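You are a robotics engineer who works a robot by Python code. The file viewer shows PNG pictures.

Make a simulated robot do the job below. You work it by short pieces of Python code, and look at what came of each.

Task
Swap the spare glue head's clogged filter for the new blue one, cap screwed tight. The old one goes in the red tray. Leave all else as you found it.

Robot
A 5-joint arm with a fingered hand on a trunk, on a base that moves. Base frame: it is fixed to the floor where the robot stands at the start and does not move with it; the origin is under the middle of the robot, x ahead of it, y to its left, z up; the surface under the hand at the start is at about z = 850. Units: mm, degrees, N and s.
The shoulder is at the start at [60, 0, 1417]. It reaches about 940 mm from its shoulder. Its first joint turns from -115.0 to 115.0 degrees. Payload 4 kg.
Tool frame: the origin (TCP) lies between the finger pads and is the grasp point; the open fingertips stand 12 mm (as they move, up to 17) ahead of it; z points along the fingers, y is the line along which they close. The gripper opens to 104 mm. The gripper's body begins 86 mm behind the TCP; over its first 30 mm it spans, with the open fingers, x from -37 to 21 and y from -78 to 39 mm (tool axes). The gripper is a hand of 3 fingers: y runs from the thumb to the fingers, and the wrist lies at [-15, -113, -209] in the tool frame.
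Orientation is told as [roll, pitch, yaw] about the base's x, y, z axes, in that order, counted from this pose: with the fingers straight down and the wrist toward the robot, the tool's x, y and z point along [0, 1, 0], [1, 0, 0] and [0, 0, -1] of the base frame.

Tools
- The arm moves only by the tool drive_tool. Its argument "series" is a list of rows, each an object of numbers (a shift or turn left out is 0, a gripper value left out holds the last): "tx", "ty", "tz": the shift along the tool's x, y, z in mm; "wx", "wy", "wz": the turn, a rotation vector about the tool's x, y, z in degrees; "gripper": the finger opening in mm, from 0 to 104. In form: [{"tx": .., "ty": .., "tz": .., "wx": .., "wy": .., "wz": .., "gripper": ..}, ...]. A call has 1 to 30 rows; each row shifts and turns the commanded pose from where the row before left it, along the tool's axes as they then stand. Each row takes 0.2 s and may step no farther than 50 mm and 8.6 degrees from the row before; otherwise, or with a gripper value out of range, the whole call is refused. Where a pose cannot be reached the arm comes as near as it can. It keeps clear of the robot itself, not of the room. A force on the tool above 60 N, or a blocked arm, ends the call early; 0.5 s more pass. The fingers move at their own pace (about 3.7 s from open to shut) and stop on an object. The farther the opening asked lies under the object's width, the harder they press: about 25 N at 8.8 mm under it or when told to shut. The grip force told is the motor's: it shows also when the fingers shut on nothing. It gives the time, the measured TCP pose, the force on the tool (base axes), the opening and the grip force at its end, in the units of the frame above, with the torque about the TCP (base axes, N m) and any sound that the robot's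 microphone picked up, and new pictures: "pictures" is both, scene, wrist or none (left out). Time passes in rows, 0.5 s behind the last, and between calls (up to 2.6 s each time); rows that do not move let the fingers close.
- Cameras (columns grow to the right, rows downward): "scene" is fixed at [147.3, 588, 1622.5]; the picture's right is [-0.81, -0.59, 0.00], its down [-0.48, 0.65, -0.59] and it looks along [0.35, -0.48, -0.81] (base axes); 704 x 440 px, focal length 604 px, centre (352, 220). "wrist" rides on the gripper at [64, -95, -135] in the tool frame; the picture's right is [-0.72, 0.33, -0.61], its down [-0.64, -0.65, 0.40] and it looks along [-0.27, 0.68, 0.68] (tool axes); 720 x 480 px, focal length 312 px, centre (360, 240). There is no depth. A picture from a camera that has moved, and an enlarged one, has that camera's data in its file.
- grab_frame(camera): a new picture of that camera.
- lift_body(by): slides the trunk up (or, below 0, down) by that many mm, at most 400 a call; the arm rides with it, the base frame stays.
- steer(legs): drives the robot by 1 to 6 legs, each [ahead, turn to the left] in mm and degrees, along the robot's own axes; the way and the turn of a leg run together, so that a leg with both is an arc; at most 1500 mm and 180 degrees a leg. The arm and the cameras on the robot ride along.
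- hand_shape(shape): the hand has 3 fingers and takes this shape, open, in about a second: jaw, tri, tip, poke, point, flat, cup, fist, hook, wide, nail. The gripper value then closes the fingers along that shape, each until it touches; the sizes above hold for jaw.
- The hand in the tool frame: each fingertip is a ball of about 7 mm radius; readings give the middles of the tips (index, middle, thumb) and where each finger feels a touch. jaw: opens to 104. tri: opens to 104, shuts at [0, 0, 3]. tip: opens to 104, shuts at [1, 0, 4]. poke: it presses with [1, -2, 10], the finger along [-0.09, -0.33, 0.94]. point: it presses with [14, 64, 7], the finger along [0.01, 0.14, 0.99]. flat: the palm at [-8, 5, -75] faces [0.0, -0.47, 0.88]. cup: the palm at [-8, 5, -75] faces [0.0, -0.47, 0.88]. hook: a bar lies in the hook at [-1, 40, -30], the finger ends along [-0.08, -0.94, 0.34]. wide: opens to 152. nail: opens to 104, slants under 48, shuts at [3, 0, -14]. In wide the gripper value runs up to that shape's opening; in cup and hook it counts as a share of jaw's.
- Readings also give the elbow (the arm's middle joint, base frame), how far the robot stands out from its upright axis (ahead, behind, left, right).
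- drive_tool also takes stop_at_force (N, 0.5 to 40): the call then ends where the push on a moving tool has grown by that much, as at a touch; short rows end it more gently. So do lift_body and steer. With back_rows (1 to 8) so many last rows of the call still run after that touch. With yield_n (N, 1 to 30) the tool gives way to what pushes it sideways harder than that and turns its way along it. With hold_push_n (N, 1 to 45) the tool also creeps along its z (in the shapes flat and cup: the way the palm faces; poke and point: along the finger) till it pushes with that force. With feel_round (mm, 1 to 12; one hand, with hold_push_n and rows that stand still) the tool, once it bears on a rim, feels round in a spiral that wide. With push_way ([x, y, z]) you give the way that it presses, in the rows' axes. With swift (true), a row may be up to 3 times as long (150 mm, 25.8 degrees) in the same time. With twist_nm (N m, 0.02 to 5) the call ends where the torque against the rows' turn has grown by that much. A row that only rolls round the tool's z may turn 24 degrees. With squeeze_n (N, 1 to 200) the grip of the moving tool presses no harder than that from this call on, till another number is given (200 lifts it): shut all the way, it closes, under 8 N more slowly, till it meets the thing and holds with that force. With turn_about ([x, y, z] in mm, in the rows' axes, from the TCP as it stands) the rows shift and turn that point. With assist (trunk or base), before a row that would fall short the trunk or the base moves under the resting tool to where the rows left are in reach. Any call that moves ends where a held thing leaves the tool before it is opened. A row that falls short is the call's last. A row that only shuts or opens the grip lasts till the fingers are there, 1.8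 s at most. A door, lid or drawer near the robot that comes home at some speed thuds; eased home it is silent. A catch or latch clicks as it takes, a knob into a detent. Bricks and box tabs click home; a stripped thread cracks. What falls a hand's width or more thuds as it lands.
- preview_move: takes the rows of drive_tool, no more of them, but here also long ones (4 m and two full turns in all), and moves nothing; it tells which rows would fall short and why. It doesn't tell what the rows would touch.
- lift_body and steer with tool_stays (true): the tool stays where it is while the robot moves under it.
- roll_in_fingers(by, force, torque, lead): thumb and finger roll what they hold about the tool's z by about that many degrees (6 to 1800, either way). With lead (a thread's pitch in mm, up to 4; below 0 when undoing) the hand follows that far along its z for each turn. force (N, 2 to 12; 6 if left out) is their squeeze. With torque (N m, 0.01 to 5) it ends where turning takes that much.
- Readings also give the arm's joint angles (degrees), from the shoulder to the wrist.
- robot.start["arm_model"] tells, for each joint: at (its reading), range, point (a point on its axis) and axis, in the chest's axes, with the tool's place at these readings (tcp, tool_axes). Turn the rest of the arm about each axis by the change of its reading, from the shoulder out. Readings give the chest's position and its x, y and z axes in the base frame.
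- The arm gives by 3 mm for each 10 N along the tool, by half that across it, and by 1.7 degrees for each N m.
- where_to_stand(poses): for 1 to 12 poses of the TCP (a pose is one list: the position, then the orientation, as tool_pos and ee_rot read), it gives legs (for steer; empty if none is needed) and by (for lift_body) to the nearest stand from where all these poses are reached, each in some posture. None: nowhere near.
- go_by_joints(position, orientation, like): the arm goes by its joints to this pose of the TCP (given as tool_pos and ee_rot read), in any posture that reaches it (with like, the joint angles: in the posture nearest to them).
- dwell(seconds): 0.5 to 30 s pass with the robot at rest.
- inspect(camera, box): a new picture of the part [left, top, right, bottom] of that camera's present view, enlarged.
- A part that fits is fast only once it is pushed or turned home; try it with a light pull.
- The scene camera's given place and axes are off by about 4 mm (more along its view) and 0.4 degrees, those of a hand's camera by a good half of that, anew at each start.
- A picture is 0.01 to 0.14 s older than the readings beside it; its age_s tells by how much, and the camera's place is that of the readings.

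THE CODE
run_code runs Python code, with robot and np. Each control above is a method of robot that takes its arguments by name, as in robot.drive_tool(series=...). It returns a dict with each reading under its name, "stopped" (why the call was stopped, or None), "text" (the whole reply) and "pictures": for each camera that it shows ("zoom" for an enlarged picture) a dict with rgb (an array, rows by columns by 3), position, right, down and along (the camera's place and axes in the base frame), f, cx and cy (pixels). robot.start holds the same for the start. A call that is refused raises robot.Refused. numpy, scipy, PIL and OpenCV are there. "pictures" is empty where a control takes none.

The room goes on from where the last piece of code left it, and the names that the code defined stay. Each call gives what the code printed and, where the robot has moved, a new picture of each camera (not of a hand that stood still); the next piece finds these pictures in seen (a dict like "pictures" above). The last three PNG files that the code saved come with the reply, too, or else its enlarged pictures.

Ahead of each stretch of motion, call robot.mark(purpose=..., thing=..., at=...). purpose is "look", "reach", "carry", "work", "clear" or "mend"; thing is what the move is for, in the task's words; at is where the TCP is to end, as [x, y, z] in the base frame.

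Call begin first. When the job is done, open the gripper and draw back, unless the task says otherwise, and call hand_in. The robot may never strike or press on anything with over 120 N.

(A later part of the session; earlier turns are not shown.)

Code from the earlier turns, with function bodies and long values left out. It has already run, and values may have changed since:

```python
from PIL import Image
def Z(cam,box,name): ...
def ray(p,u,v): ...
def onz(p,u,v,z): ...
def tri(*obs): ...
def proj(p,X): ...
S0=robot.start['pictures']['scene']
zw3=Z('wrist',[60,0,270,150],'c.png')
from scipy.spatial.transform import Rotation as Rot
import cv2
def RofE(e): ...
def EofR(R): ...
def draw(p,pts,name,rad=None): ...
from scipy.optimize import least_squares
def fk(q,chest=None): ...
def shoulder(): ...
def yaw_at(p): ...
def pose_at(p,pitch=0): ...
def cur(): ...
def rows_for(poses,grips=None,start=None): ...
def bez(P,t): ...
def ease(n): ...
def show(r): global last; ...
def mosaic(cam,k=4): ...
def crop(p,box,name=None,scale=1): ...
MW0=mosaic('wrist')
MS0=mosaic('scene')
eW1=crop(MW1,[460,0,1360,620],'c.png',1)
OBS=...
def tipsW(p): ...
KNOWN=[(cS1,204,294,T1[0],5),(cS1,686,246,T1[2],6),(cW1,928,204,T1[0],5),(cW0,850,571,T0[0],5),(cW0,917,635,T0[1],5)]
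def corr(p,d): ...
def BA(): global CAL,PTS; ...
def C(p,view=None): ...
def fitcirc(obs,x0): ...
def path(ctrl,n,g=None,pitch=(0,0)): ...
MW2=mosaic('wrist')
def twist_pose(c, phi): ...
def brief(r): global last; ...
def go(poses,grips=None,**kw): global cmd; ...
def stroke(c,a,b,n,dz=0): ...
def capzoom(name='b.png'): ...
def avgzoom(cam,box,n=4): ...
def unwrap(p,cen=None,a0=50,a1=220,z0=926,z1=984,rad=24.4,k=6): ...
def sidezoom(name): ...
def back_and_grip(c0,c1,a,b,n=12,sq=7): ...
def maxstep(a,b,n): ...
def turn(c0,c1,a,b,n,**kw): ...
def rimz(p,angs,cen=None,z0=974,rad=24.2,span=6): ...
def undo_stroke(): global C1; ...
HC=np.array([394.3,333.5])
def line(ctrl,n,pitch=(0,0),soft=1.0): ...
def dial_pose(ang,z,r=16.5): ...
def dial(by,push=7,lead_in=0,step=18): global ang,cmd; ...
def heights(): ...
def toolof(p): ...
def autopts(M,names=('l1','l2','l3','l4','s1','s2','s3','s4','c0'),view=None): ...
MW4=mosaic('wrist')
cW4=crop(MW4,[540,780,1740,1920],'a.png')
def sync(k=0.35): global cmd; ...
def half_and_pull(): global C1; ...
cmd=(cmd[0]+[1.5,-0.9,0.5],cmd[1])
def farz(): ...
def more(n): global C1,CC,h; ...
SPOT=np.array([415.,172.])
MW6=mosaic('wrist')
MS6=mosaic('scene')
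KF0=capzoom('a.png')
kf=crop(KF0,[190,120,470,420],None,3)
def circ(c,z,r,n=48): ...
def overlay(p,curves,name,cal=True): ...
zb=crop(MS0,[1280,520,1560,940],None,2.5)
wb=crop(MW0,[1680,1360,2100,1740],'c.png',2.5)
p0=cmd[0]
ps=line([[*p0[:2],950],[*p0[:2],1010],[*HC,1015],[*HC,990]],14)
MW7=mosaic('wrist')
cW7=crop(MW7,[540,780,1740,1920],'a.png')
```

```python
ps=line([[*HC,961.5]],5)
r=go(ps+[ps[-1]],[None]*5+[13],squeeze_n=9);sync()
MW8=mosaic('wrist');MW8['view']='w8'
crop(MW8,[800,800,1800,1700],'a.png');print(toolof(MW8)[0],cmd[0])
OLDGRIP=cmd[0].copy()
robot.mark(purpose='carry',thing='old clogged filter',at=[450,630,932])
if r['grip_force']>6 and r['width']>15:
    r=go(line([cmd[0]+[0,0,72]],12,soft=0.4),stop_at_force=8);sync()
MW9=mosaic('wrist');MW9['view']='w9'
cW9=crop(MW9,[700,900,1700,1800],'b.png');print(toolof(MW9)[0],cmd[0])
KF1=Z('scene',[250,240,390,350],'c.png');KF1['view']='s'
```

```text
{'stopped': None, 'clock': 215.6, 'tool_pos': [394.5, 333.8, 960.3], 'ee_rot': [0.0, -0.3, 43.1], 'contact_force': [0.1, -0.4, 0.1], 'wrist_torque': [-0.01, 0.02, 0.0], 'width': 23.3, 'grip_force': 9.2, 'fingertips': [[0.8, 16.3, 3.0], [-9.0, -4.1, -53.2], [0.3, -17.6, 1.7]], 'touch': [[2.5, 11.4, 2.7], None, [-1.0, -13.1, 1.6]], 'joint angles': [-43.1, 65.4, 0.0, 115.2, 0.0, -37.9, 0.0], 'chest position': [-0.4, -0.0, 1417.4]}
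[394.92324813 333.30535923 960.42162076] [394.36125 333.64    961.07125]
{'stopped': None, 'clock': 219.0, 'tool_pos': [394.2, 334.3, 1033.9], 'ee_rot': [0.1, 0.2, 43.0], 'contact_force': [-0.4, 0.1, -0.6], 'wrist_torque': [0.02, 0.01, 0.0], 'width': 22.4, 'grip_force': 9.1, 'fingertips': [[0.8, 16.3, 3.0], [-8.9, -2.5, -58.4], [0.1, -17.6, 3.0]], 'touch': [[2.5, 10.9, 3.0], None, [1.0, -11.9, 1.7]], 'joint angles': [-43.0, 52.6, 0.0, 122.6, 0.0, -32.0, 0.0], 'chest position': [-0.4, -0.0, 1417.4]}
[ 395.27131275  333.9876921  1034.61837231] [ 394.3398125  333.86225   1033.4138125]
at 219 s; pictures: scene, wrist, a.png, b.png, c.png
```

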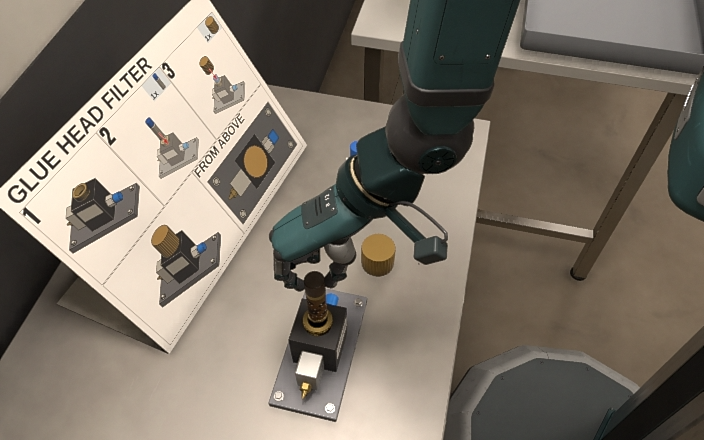

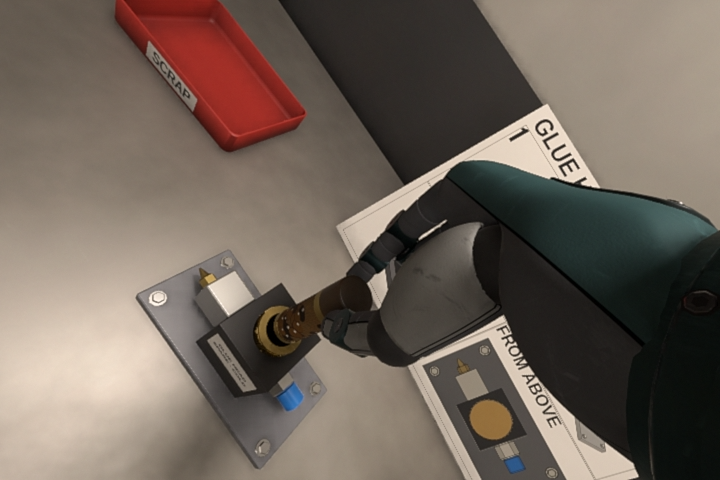

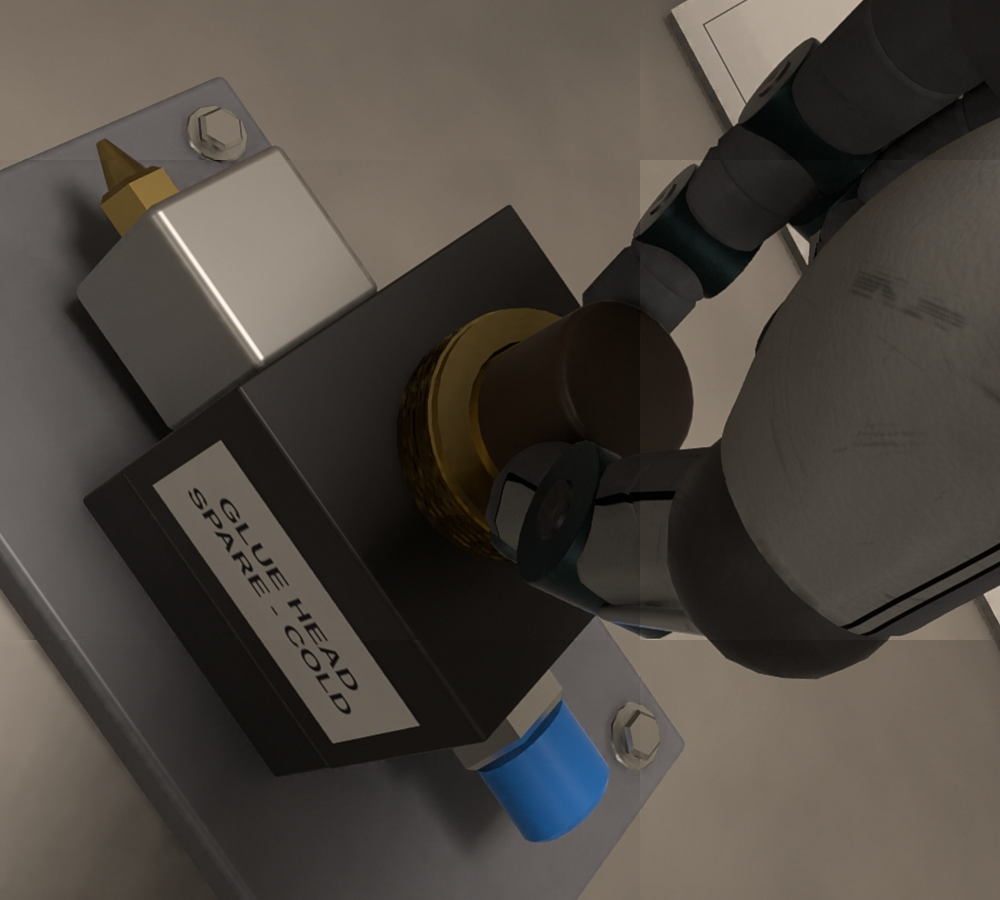

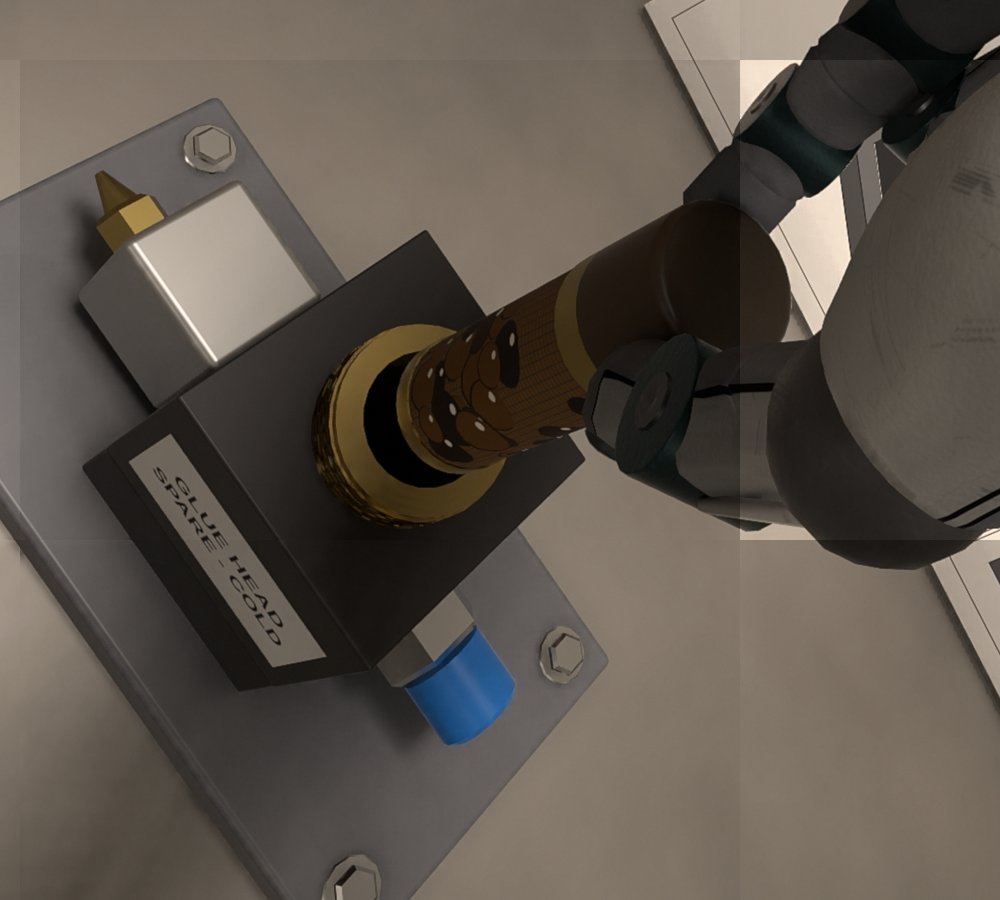

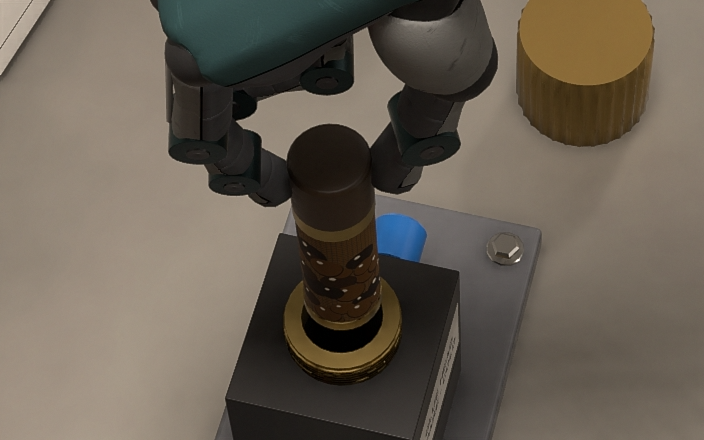

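```python
for T in ([452,636],[440,630],[435,620]):
    ps=line([[410,450,1045],[*T,1020],[*T,940]],15)+[pose_at([*T,926])]
    print(T,robot.preview_move(series=rows_for(ps,start=cmd))['text'])
```

```text
[452, 636] every row is in reach
fingertips at the last pose, as now bent (base frame): [[460.0, 650.0, 924.0], [458.0, 628.0, 985.0], [443.0, 621.0, 924.0]]
[440, 630] every row is in reach
fingertips at the last pose, as now bent (base frame): [[448.0, 644.0, 924.0], [446.0, 623.0, 985.0], [431.0, 615.0, 924.0]]
[435, 620] every row is in reach
fingertips at the last pose, as now bent (base frame): [[443.0, 634.0, 924.0], [441.0, 612.0, 985.0], [426.0, 605.0, 924.0]]
at 219 s; pictures: scene, wrist
```

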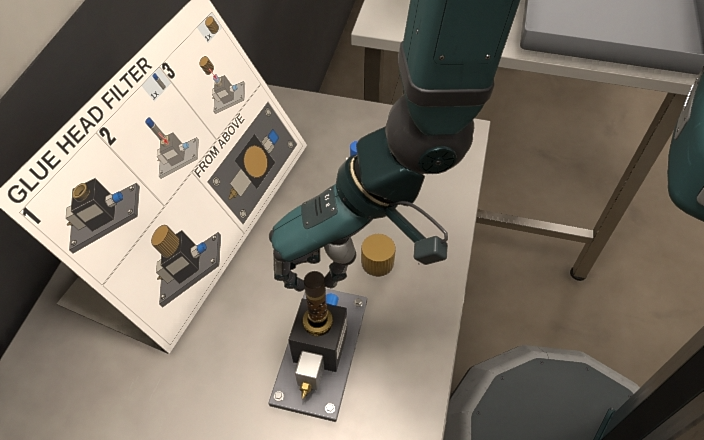

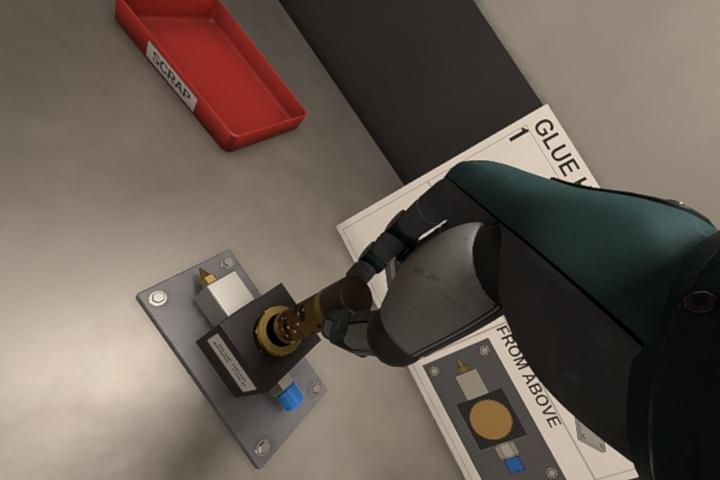

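```python
T=[445,630]
robot.mark(purpose='carry',thing='old clogged filter',at=[*T,931])
ps=line([[410,450,1045],[*T,1030],[*T,990],[*T,942]],18)
print([p[0].round().tolist() for p in ps])
r=go(ps);sync(0.6)
MW10=mosaic('wrist');cW10=crop(MW10,[700,900,1700,1800],'b.png')
```

```text
[[395.0, 338.0, 1034.0], [397.0, 350.0, 1035.0], [400.0, 370.0, 1036.0], [404.0, 397.0, 1037.0], [409.0, 429.0, 1037.0], [415.0, 465.0, 1035.0], [421.0, 502.0, 1031.0], [428.0, 536.0, 1026.0], [433.0, 566.0, 1018.0], [438.0, 591.0, 1009.0], [441.0, 608.0, 999.0], [443.0, 619.0, 987.0], [444.0, 626.0, 976.0], [445.0, 629.0, 965.0], [445.0, 630.0, 956.0], [445.0, 630.0, 949.0], [445.0, 630.0, 944.0], [445.0, 630.0, 942.0]]
{'stopped': None, 'clock': 223.0, 'tool_pos': [446.8, 630.1, 943.4], 'ee_rot': [-0.1, -0.1, 57.2], 'contact_force': [0.7, 0.7, -0.7], 'wrist_torque': [0.0, 0.02, 0.01], 'width': 23.1, 'grip_force': 8.9, 'fingertips': [[-0.5, 16.4, 2.5], [-9.4, -1.4, -58.7], [1.1, -18.8, 1.9]], 'touch': [[0.8, 12.3, 3.3], None, [0.2, -12.4, 1.4]], 'joint angles': [-57.3, 92.5, 0.0, 40.0, 0.0, 10.6, 0.1], 'chest position': [-0.4, 0.1, 1417.4]}
at 223 s; pictures: scene, wrist, b.png
```

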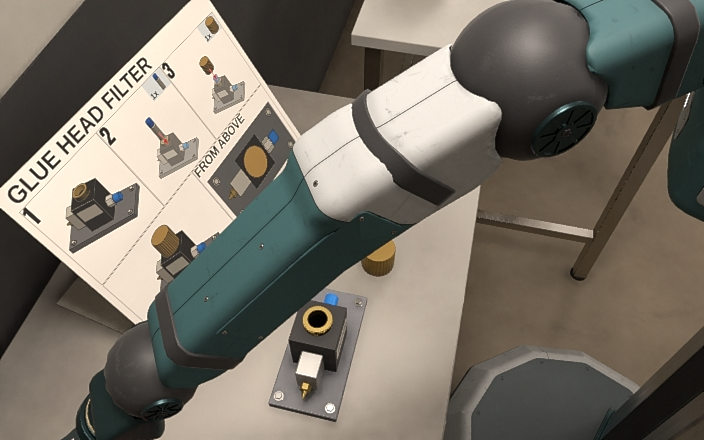

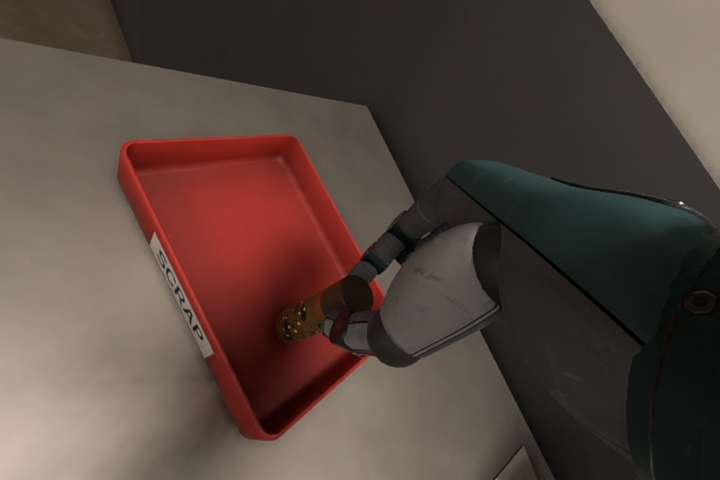

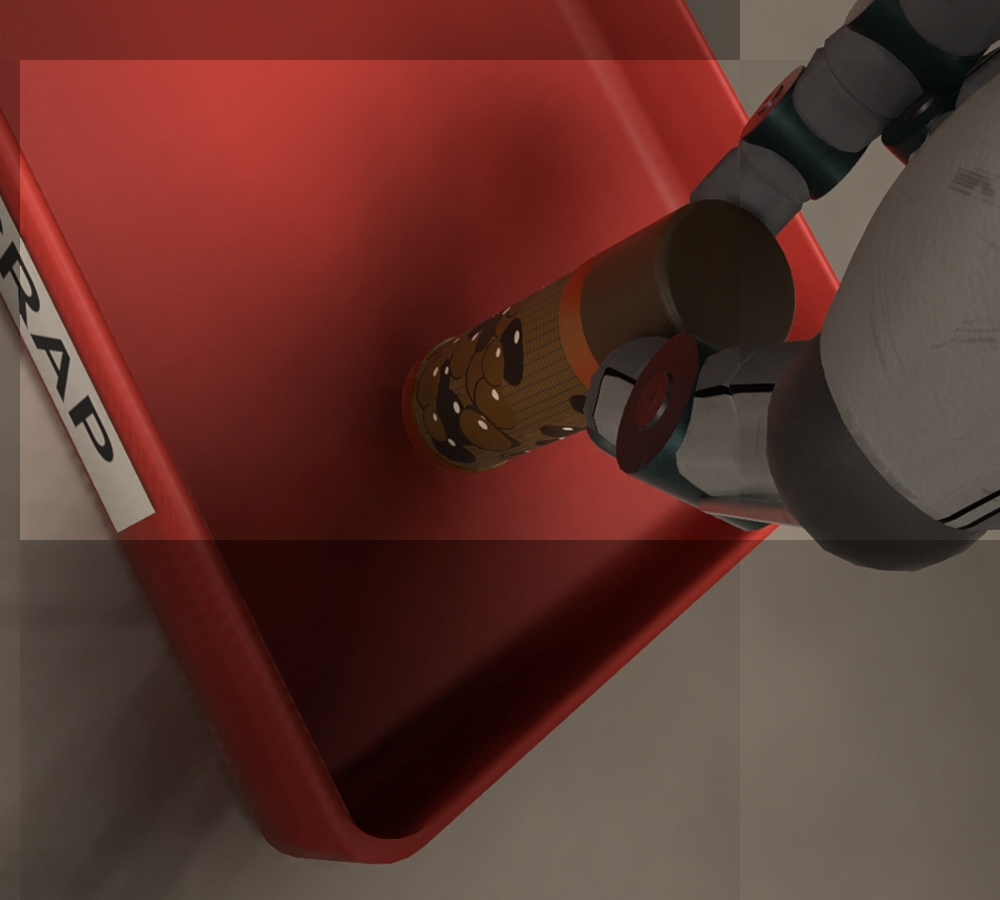

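```python
r=go(line([cmd[0]+[0,0,-20]],10,soft=0),stop_at_force=3)
Z('wrist',[200,230,410,400],'a.png')
KE=capzoom('b.png');ke=crop(KE,[190,120,470,420],None,3)
overlay(ke,[circ(HC,944,18),circ(HC,944,12.6)],'b.png')
```

```text
{'stopped': "stopped in row 9: the force on the tool changed by as much as was asked; the commanded pose now lies on the row's line, as far along as the tool got", 'clock': 225.4, 'tool_pos': [445.0, 630.9, 929.9], 'ee_rot': [0.0, -0.1, 57.3], 'contact_force': [0.6, 0.1, 0.7], 'wrist_torque': [0.03, 0.02, 0.01], 'width': 22.0, 'grip_force': 8.6, 'fingertips': [[-0.3, 16.2, 3.8], [-9.4, -1.4, -58.7], [1.1, -18.8, 1.9]], 'touch': [[1.3, 11.8, 4.7], None, [-0.8, -12.2, 2.3]], 'joint angles': [-57.4, 95.7, 0.0, 35.7, 0.0, 11.6, 0.1], 'chest position': [-0.6, -0.1, 1417.4], 'stopped in row 9': "the force on the tool changed by as much as was asked; the commanded pose now lies on the row's line, as far along as the tool got"}
at 225 s; pictures: scene, wrist, a.png, b.png
```

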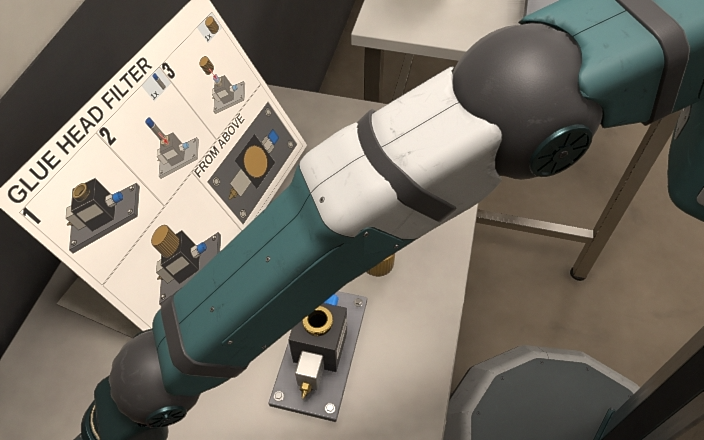

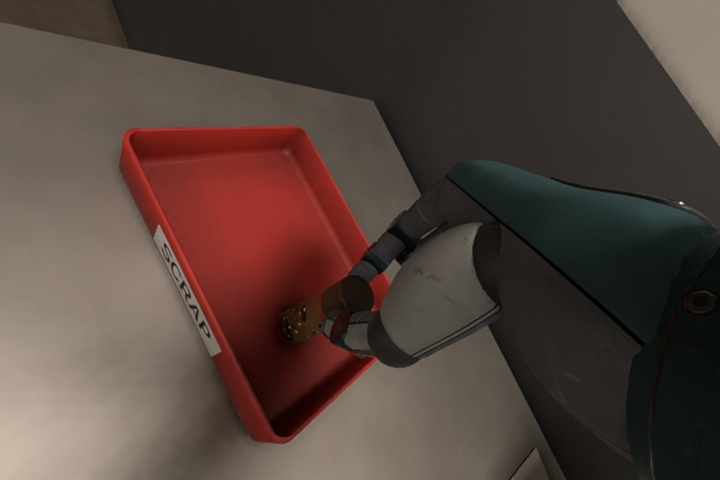

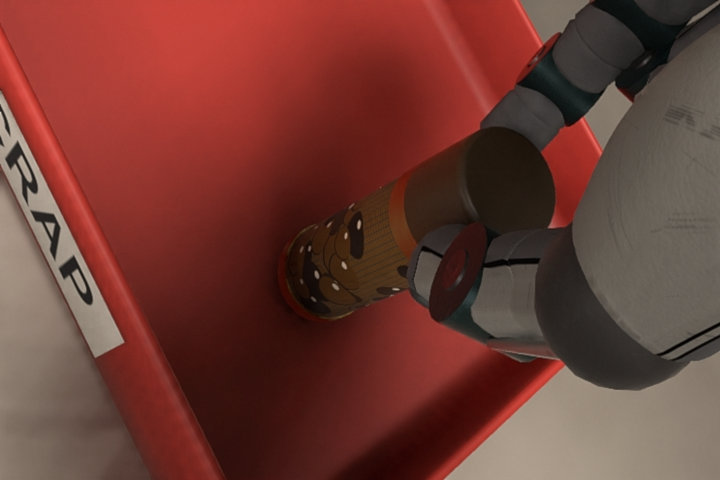

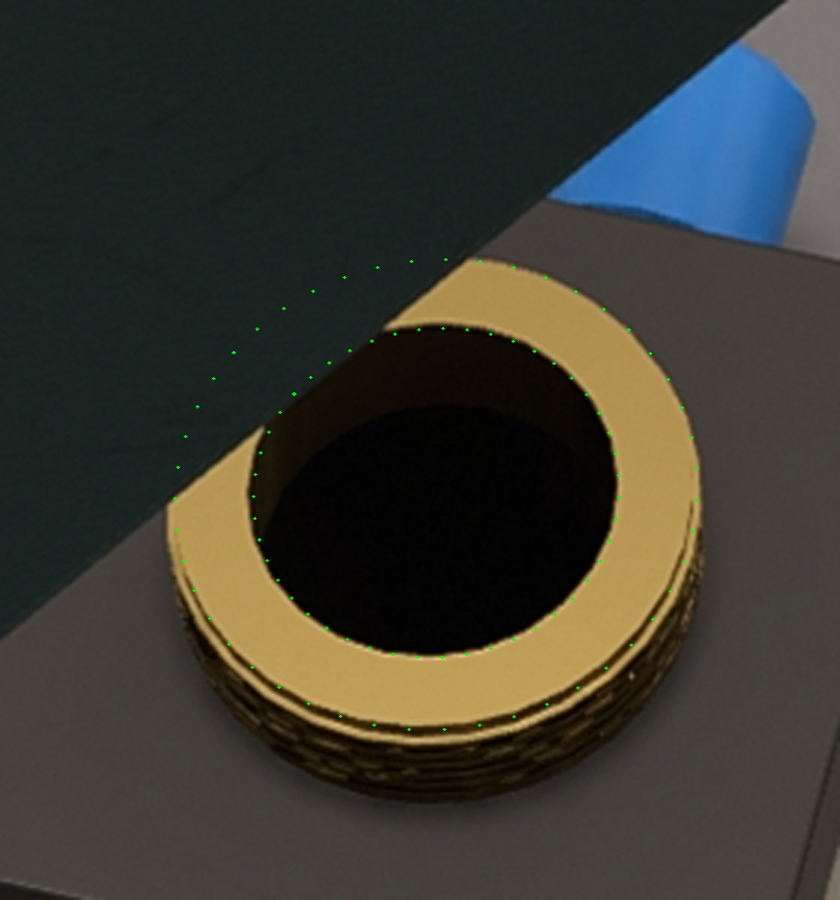

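```python
BL=np.array([531.,62.2])
robot.mark(purpose='clear',thing='old clogged filter',at=[*cmd[0][:2],965])
r=go([cmd],[38])
robot.mark(purpose='reach',thing='new blue filter',at=[*BL,933])
p0=cmd[0]
ps=line([[*p0[:2],990],[*p0[:2],1030],[470,340,1020],[*BL,1020],[*BL,965]],27,soft=0.6)
print([p[0].round().tolist() for p in ps])
r=go(ps);sync(0.6)
MW11=mosaic('wrist');MW11['view']='w11';cW11=crop(MW11,[700,800,1700,1700],'a.png');print(toolof(MW11)[0],cmd[0])
KB=Z('scene',[300,110,417,230],'b.png');KB['view']='s'
Z('wrist',[0,0,360,240],'c.png');
```

```text
{'stopped': None, 'clock': 226.7, 'tool_pos': [445.0, 631.0, 929.5], 'ee_rot': [0.0, -0.1, 57.3], 'contact_force': [0.6, -0.4, -0.1], 'mean force': [0.04, 0.08, 0.6], 'wrist_torque': [0.02, -0.01, 0.0], 'width': 39.2, 'grip_force': 0.0, 'fingertips': [[0.5, 26.0, 4.2], [-9.0, -4.4, -48.5], [-0.4, -26.9, 2.6]], 'joint angles': [-57.4, 95.8, 0.0, 35.6, 0.0, 11.6, 0.1], 'chest position': [-0.5, 0.1, 1417.4]}
[[445.0, 631.0, 935.0], [445.0, 631.0, 941.0], [445.0, 630.0, 949.0], [445.0, 629.0, 956.0], [446.0, 626.0, 965.0], [446.0, 620.0, 973.0], [447.0, 611.0, 981.0], [448.0, 598.0, 989.0], [450.0, 580.0, 995.0], [453.0, 557.0, 1001.0], [457.0, 528.0, 1006.0], [461.0, 494.0, 1010.0], [466.0, 454.0, 1013.0], [472.0, 411.0, 1015.0], [479.0, 366.0, 1015.0], [486.0, 320.0, 1014.0], [493.0, 274.0, 1013.0], [500.0, 230.0, 1010.0], [507.0, 190.0, 1007.0], [513.0, 155.0, 1003.0], [518.0, 126.0, 998.0], [523.0, 102.0, 992.0], [526.0, 85.0, 987.0], [529.0, 73.0, 981.0], [530.0, 66.0, 975.0], [531.0, 63.0, 970.0], [531.0, 62.0, 965.0]]
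{'stopped': None, 'clock': 232.5, 'tool_pos': [532.4, 61.2, 965.2], 'ee_rot': [-0.2, 0.2, 5.6], 'contact_force': [-0.4, -0.6, 0.0], 'wrist_torque': [0.02, -0.03, -0.02], 'width': 39.7, 'grip_force': 0.0, 'fingertips': [[0.5, 26.0, 4.2], [-9.3, -4.4, -46.6], [-0.4, -26.9, 2.6]], 'joint angles': [-5.5, 64.7, 0.0, 114.9, 0.0, -36.3, -0.3], 'chest position': [-0.4, -0.1, 1417.4]}
[532.13505503  62.10185405 964.2047892 ] [531.9   61.69 965.12]
at 233 s; pictures: scene, wrist, a.png, b.png, c.png
```

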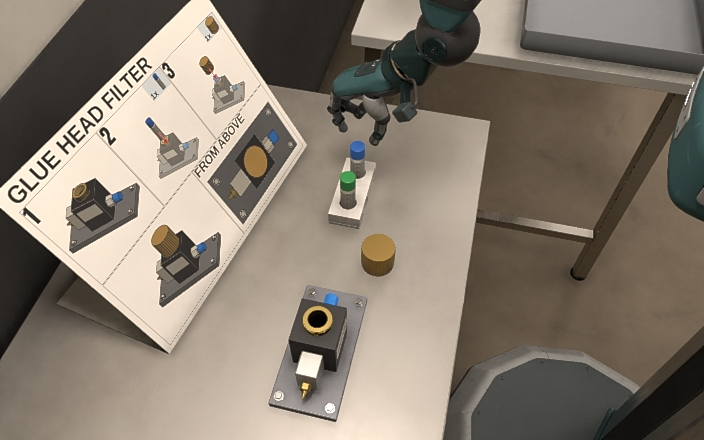

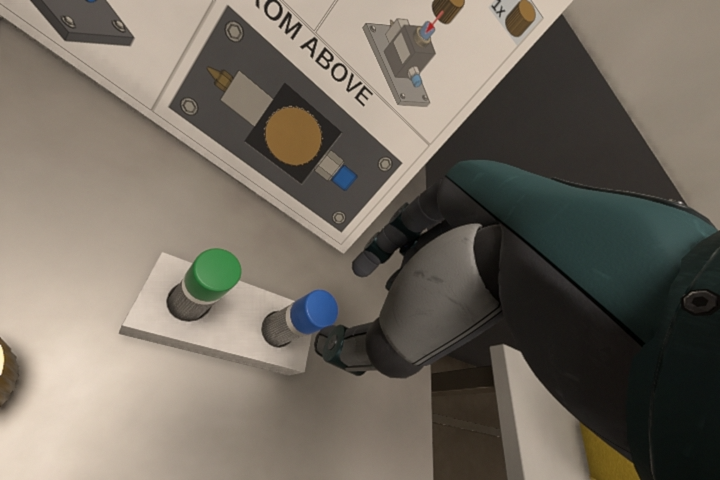

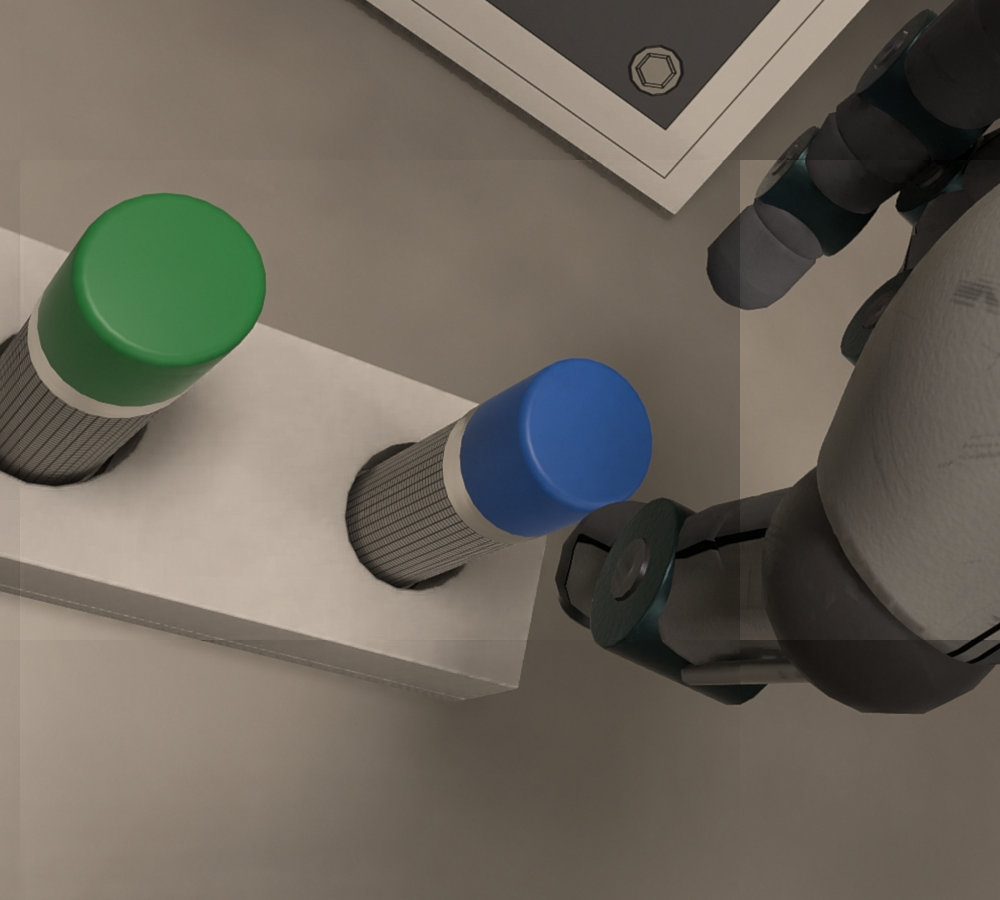

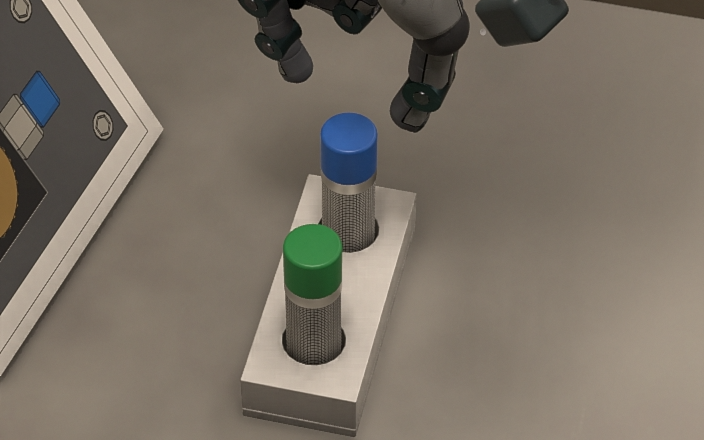

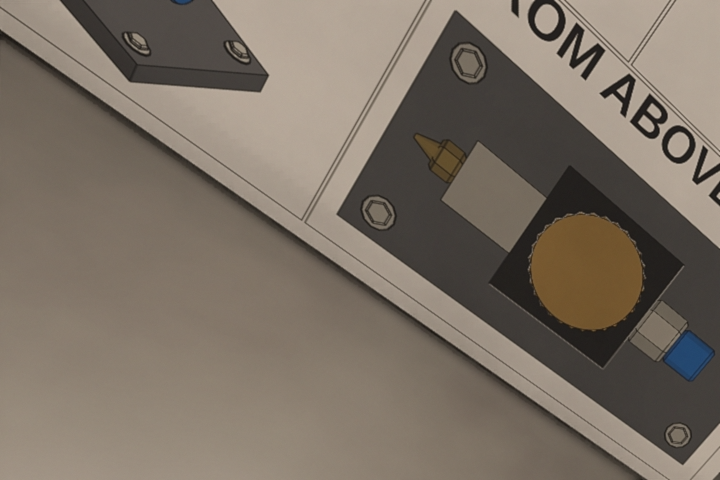

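```python
print(tri((C(cW11),587,433),(C(zb),378,163)),tri((C(cW11),587,433),(C(wb),838,187)))
print(tri((C(cW7),783,451),(C(kf),420,336)))
for p,uv,z in [(cW11,(587,433),938),(cW11,(587,433),936.5),(cW7,(783,451),966.3)]:
    X=onz(C(p),*uv,z);t,R=toolof(p);print(X.round(1),(R.T@(X-t)).round(1))
```

```text
(array([527.2,  66.3, 943. ]), [1.4, 1.4]) (array([527.5,  64.2, 939.9]), [1.6, 1.6])
(array([395.4, 332.5, 963.5]), [0.1, 0.1])
[528.7  65.2 938. ] [ 3.5 -3.  26.2]
[529.6  64.7 936.5] [ 2.9 -2.2 27.7]
[393.3 332.2 966.3] [-0.1 -1.3 22.3]
at 233 s; pictures: none, as the robot has not moved
```

```python
def add(p,d):
    for n,uv in d.items(): OBS.setdefault(n,[]).append((p,*uv))
add(cW7,{'bNL':(144,343),'bNR':(621,1019),'bFL':(443,194),'noz':(327,217),'tNL':(437,454),'tNR':(655,765),'tFL':(697,278),'uNL':(309,545),'uNR':(483,797),'l1':(423,499),'l2':(601,755),'l3':(529,769),'l4':(368,536),'c2':(915,81)})
add(cW4,{'bNL':(133,369),'bNR':(599,1028),'bFL':(429,221),'noz':(313,245),'tNL':(416,480),'tNR':(626,785),'tFL':(672,305),'uNL':(295,566),'uNR':(467,811),'l1':(403,523),'l2':(576,772),'l3':(509,785),'l4':(351,557),'c2':(896,101)})
add(cW11,{'c8':(656,70),'c9':(666,129),'k1':(518,688),'blue':(587,433),'green':(172,278)})
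add(zb,{'k1':(561,326),'blue':(378,163),'green':(277,470)});add(wb,{'k1':(643,783),'blue':(838,187)})
add(MW11,{'c5':(936,126),'c6':(758,426),'c4':(604,440)})
for M in (MW4,MW7): add(M,{k:tuple(v) for k,v in autopts(M,('s1','s2','s3','s4','c0')).items()})
CAL_old=dict(CAL);PTS_old=dict(PTS)
def BA():
    global CAL,PTS
    names=list(OBS);views=sorted({o[0]['view'] for n in names for o in OBS[n]}-{'s'})
    nv=len(views)
    x0=np.concatenate([np.zeros(12+6*nv)]+[tri(*OBS[n])[0] for n in names])
    def dd(x,v): return x[:6] if v=='s' else x[6:12]+(x[12+6*views.index(v):18+6*views.index(v)] if v in views else 0)
    def res(x):
        r=[x[:6]/[4,4,6,.4,.4,.4],x[6:12]/[2.2,2.2,3,.25,.25,.25],x[12:12+6*nv]/np.tile([.7,.7,.7,.15,.15,.15],nv)]
        P=x[12+6*nv:].reshape(-1,3);cache={}
        def C(p):
            if id(p) not in cache: cache[id(p)]=corr(p,dd(x,p['view']))
            return cache[id(p)]
        for n,X in zip(names,P):
            for p,u,v in OBS[n]: r.append((proj(C(p),X)-[u,v])/1.2)
        for p,u,v,X,sg in KNOWN: r.append((proj(C(p),X)-[u,v])/sg/1.5)
        return np.concatenate(r)
    so=least_squares(res,x0,loss='soft_l1',f_scale=2,max_nfev=40)
    x=so.x;CAL={'s':x[:6],'w':x[6:12],**{v:dd(x,v) for v in views}}
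    PTS=dict(zip(names,x[12+6*nv:].reshape(-1,3)))
    print('rms',np.sqrt(np.mean(so.fun**2)),'max',np.abs(so.fun).max(),'known',so.fun[-2*len(KNOWN):].round(1))
    for k,v in CAL.items(): print(k,v.round(2))
BA()
print('centre',(PTS['tNR']+PTS['tFL'])/2,'blue',PTS['blue'],PTS['uNL'],PTS['uNR'],PTS['tNL'],PTS['tNR'],PTS['tFL'])
def truetool(p):
    q=C(p);B=np.array([q['right'],q['down'],q['along']]).T
    d=CAL['w'];B0=B@Rot.from_rotvec(d[3:],degrees=True).as_matrix().T
    return toolof(dict(position=q['position']-B0@d[:3],right=B0[:,0],down=B0[:,1],along=B0[:,2]))
t,R=truetool(MW11);print(t,R.T@(PTS['blue']-t))
for M in (MW2,MW4,MW7):
    t,R=truetool(M);print(t,EofR(R),(PTS['tNR']+PTS['tFL'])/2-t)
```

```text
rms 0.7695155498781302 max 8.182691066436973 known [ 0.2 -0.2 -0.4 -0.   0.4  0.7  0.6  0.  -0.2 -0.3]
s [-4.46 -2.98  6.76  0.01 -0.12 -0.22]
w [-0.55  0.96 -0.01 -0.27 -0.3  -0.02]
w0 [-1.11  0.75  0.65 -0.25 -0.35 -0.07]
w1 [-0.65  1.54 -0.76 -0.27 -0.44 -0.12]
w11 [ 0.37  0.83  0.15 -0.28 -0.3   0.11]
w2 [ 0.81  0.59 -0.76 -0.33 -0.25 -0.02]
w4 [-0.84  1.65  1.22 -0.35 -0.35 -0.03]
w7 [-1.71  0.59 -0.4  -0.24 -0.24  0.02]
centre [394.25809819 333.73233026 931.66759372] blue [530.54834916  64.25111316 938.19387377] [355.47036572 348.87264773 862.5878776 ] [378.33902545 294.56584741 863.07001249] [355.62950088 349.14717779 931.81789588] [378.37875533 294.97034589 932.15080345] [410.13744104 372.49431463 931.18438399]
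[532.65529288  61.5585114  964.67286362] [ 2.92625989 -1.75936357 26.47839462]
[393.63091045 334.33434194 967.02595248] [2.43314844e-02 1.45114606e-01 4.31255725e+01] [  0.62718774  -0.60201168 -35.35835876]
[393.28849884 335.42341399 998.54425412] [ 0.12018094 -0.04559709 43.20000451] [  0.96959935  -1.69108373 -66.8766604 ]
[393.31930745 333.81701242 988.38054362] [ 0.07600421  0.15137773 43.19837007] [  0.93879074  -0.08468216 -56.71294989]
at 233 s; pictures: none, as the robot has not moved
```

```python
HC=np.array([394.3,333.7])
tg=cmd[0]+[-1.8,2.4,-32.3]
robot.mark(purpose='reach',thing='new blue filter',at=list(tg))
ps=line([tg+[0,0,15],tg],5)
r=go(ps+[ps[-1]],[None]*5+[13],squeeze_n=9);sync()
MW12=mosaic('wrist');crop(MW12,[800,800,1800,1700],'a.png');print(toolof(MW12)[0],cmd[0])
KB=Z('scene',[300,110,417,230],'b.png')
```

```text
{'stopped': None, 'clock': 235.1, 'tool_pos': [532.0, 63.7, 931.7], 'ee_rot': [0.1, 0.2, 5.9], 'contact_force': [-0.1, -0.1, 0.0], 'wrist_torque': [-0.04, 0.0, 0.01], 'width': 18.9, 'grip_force': 8.4, 'fingertips': [[0.6, 14.6, 3.7], [-8.6, -4.3, -52.3], [0.2, -19.2, 2.8]], 'touch': [[0.0, 10.4, 4.2], None, [0.9, -14.4, 2.8]], 'joint angles': [-5.9, 70.2, 0.0, 110.9, 0.0, -37.9, 0.1], 'chest position': [-0.4, -0.2, 1417.4]}
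[531.64667515  64.13354    931.86185895] [530.77375  63.96225 932.428  ]
at 235 s; pictures: scene, wrist, a.png, b.png
```

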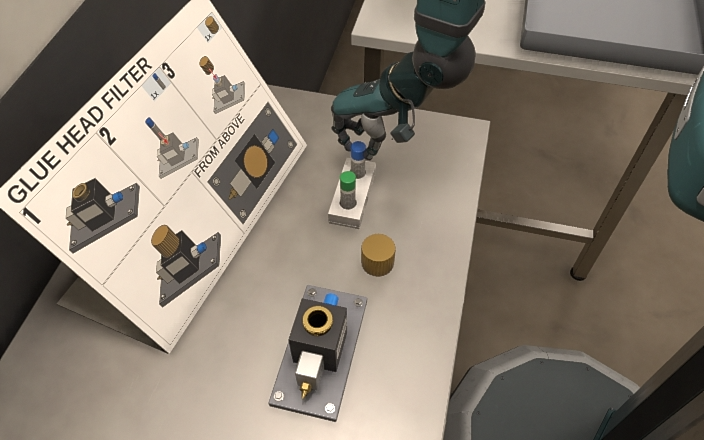

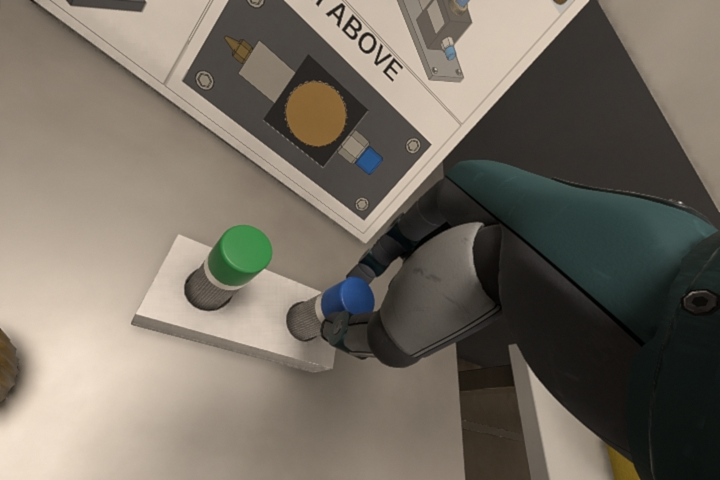

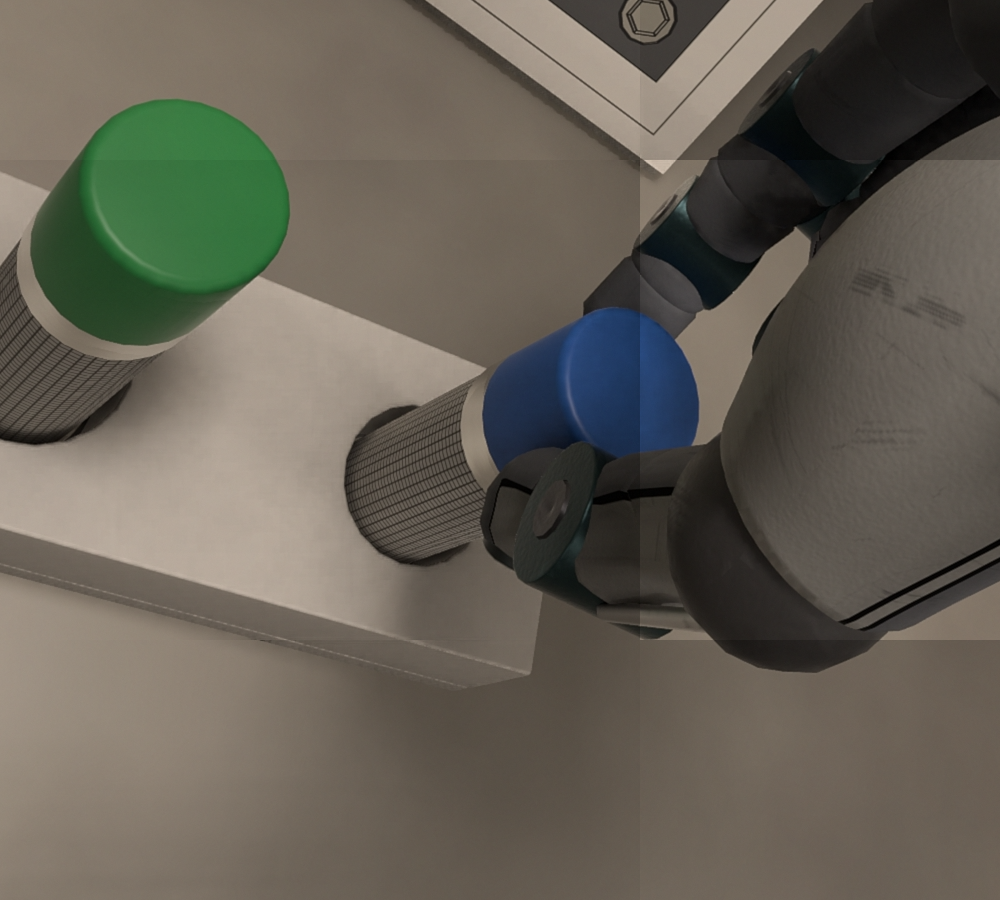

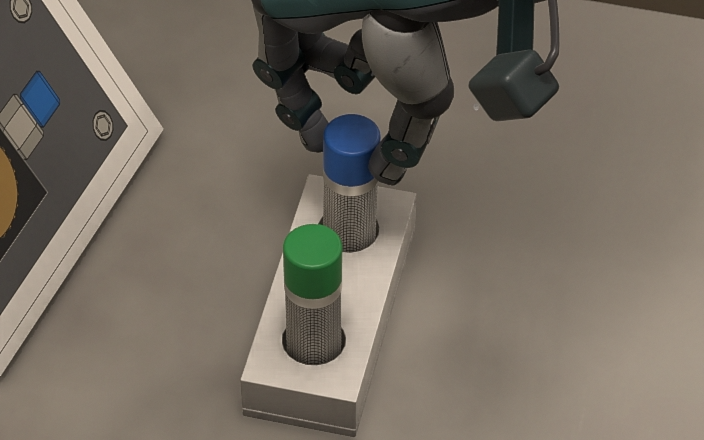

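```python
robot.mark(purpose='carry',thing='new blue filter',at=[*HC,961])
p0=cmd[0]
up=[pose_at(p0+[0,0,k]) for k in (3,9,18,30,45)]
ctrl=[p0+[0,0,45],p0+[0,0,110],[*(p0[:2]+[-10,5]),1060],[*HC,1050],[*HC,1028]]
n=17;tt=np.arange(1,n+1)/n;tt=0.65*tt+0.35*(1-(1-tt)**2)
ps=up+[pose_at(bez(ctrl,t)) for t in tt]
print([(p[0].round().tolist(),int(np.linalg.norm(p[0][:2]-PTS['green'][:2]))) for p in ps])
assert all(p[0][2]>1027 or np.linalg.norm(p[0][:2]-PTS['green'][:2])>38 for p in ps)
r=go(ps);sync(0.5)
MW13=mosaic('wrist');MW13['view']='w13'
cW13=crop(MW13,[700,900,1700,1800],'b.png');print(toolof(MW13)[0],cmd[0])
KF2=Z('scene',[262,262,379,345],'c.png');KF2['view']='s'
```

```text
[([531.0, 64.0, 935.0], 63), ([531.0, 64.0, 941.0], 63), ([531.0, 64.0, 950.0], 63), ([531.0, 64.0, 962.0], 63), ([531.0, 64.0, 977.0], 63), ([530.0, 65.0, 996.0], 63), ([528.0, 68.0, 1011.0], 59), ([524.0, 75.0, 1023.0], 50), ([517.0, 88.0, 1032.0], 37), ([508.0, 104.0, 1038.0], 18), ([497.0, 125.0, 1043.0], 8), ([485.0, 149.0, 1046.0], 33), ([472.0, 175.0, 1047.0], 61), ([459.0, 202.0, 1048.0], 91), ([445.0, 228.0, 1047.0], 121), ([433.0, 254.0, 1045.0], 149), ([422.0, 277.0, 1043.0], 175), ([412.0, 297.0, 1041.0], 197), ([404.0, 313.0, 1038.0], 215), ([399.0, 324.0, 1035.0], 228), ([395.0, 331.0, 1031.0], 235), ([394.0, 334.0, 1028.0], 238)]
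{'stopped': None, 'clock': 239.8, 'tool_pos': [394.1, 333.4, 1028.3], 'ee_rot': [-0.1, -0.1, 43.1], 'contact_force': [-0.2, 0.3, -0.6], 'wrist_torque': [0.02, 0.0, -0.01], 'width': 18.3, 'grip_force': 9.1, 'fingertips': [[0.6, 14.6, 3.7], [-8.0, -2.9, -57.6], [-0.6, -18.9, 2.6]], 'touch': [[0.7, 10.2, 4.2], None, [-0.2, -13.5, 2.6]], 'joint angles': [-43.1, 53.5, 0.0, 122.4, 0.0, -33.0, -0.1], 'chest position': [-0.4, 0.1, 1417.4]}
[ 394.26180653  334.22366815 1029.09559291] [ 394.225   333.5125 1028.225 ]
at 240 s; pictures: scene, wrist, b.png, c.png
```

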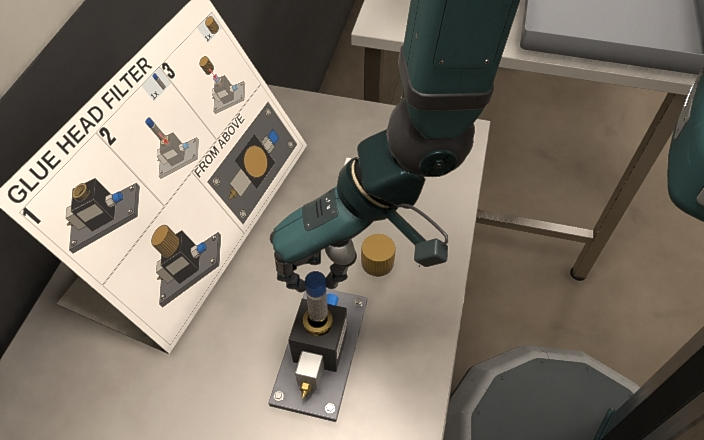

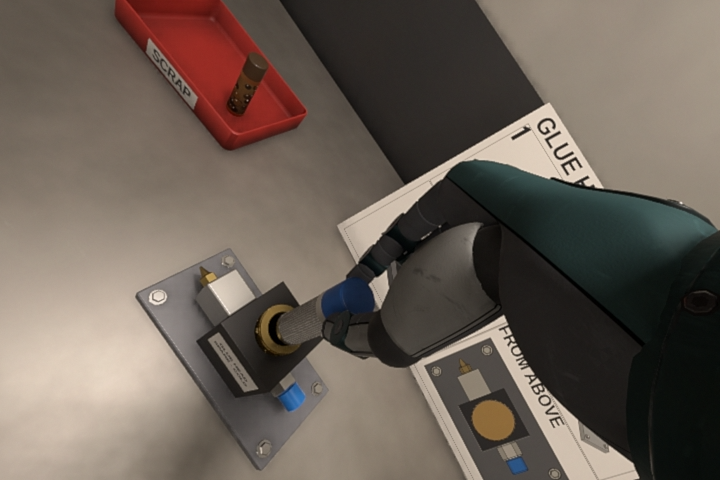

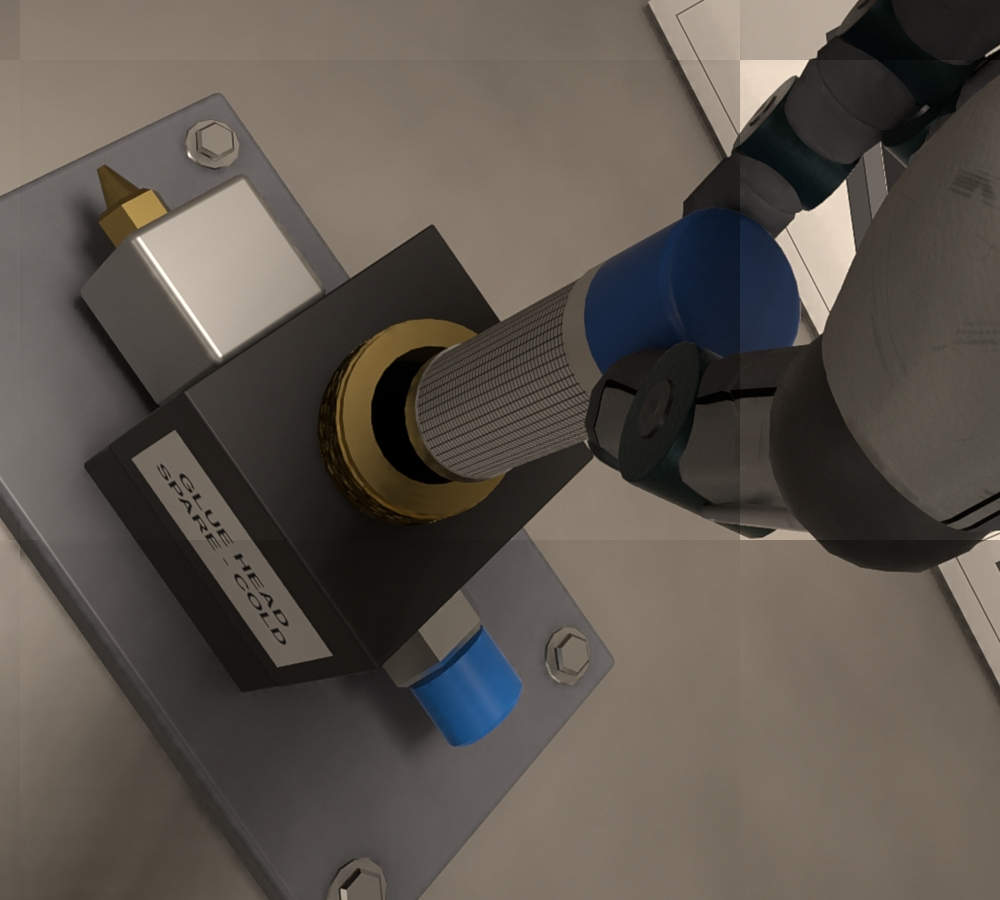

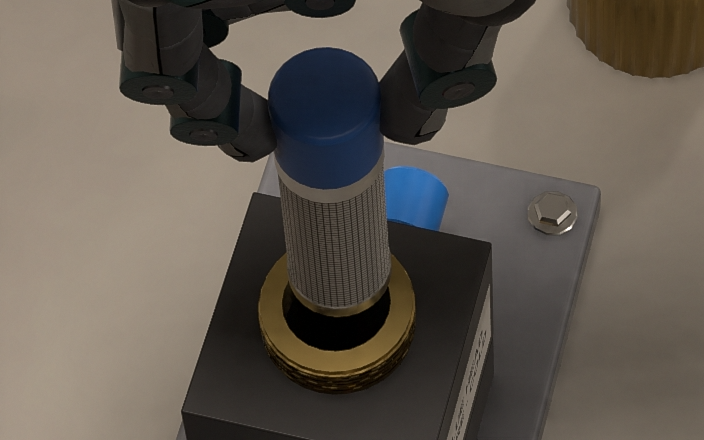

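```python
def pnp(p,d,view):
    def res(x): return np.concatenate([x/[1,1,1,.2,.2,.2]]+[(proj(corr(p,CAL['w']+x),PTS[n])-uv)/1.2 for n,uv in d.items()])
    so=least_squares(res,np.zeros(6),loss='soft_l1');CAL[view]=CAL['w']+so.x;print(so.x.round(2),np.abs(so.fun[6:]).max().round(1))
pnp(cW13,{'bFL':(215,139),'noz':(102,167),'tNL':(187,393),'tNR':(379,668),'tFL':(432,224),'uNL':(84,465),'uNR':(243,693),'l1':(176,429),'l2':(333,656),'l3':(277,667),'l4':(132,457),'c2':(676,14)},'w13')
kk=crop(KF2,[230,220,440,400],'a.png',5);kk['view']='s'
ww=crop(cW13,[300,300,540,540],'b.png',4)
```

```text
[-0.64  0.47  0.51 -0.16  0.2   0.09] 1.4
at 240 s; pictures: a.png, b.png
```

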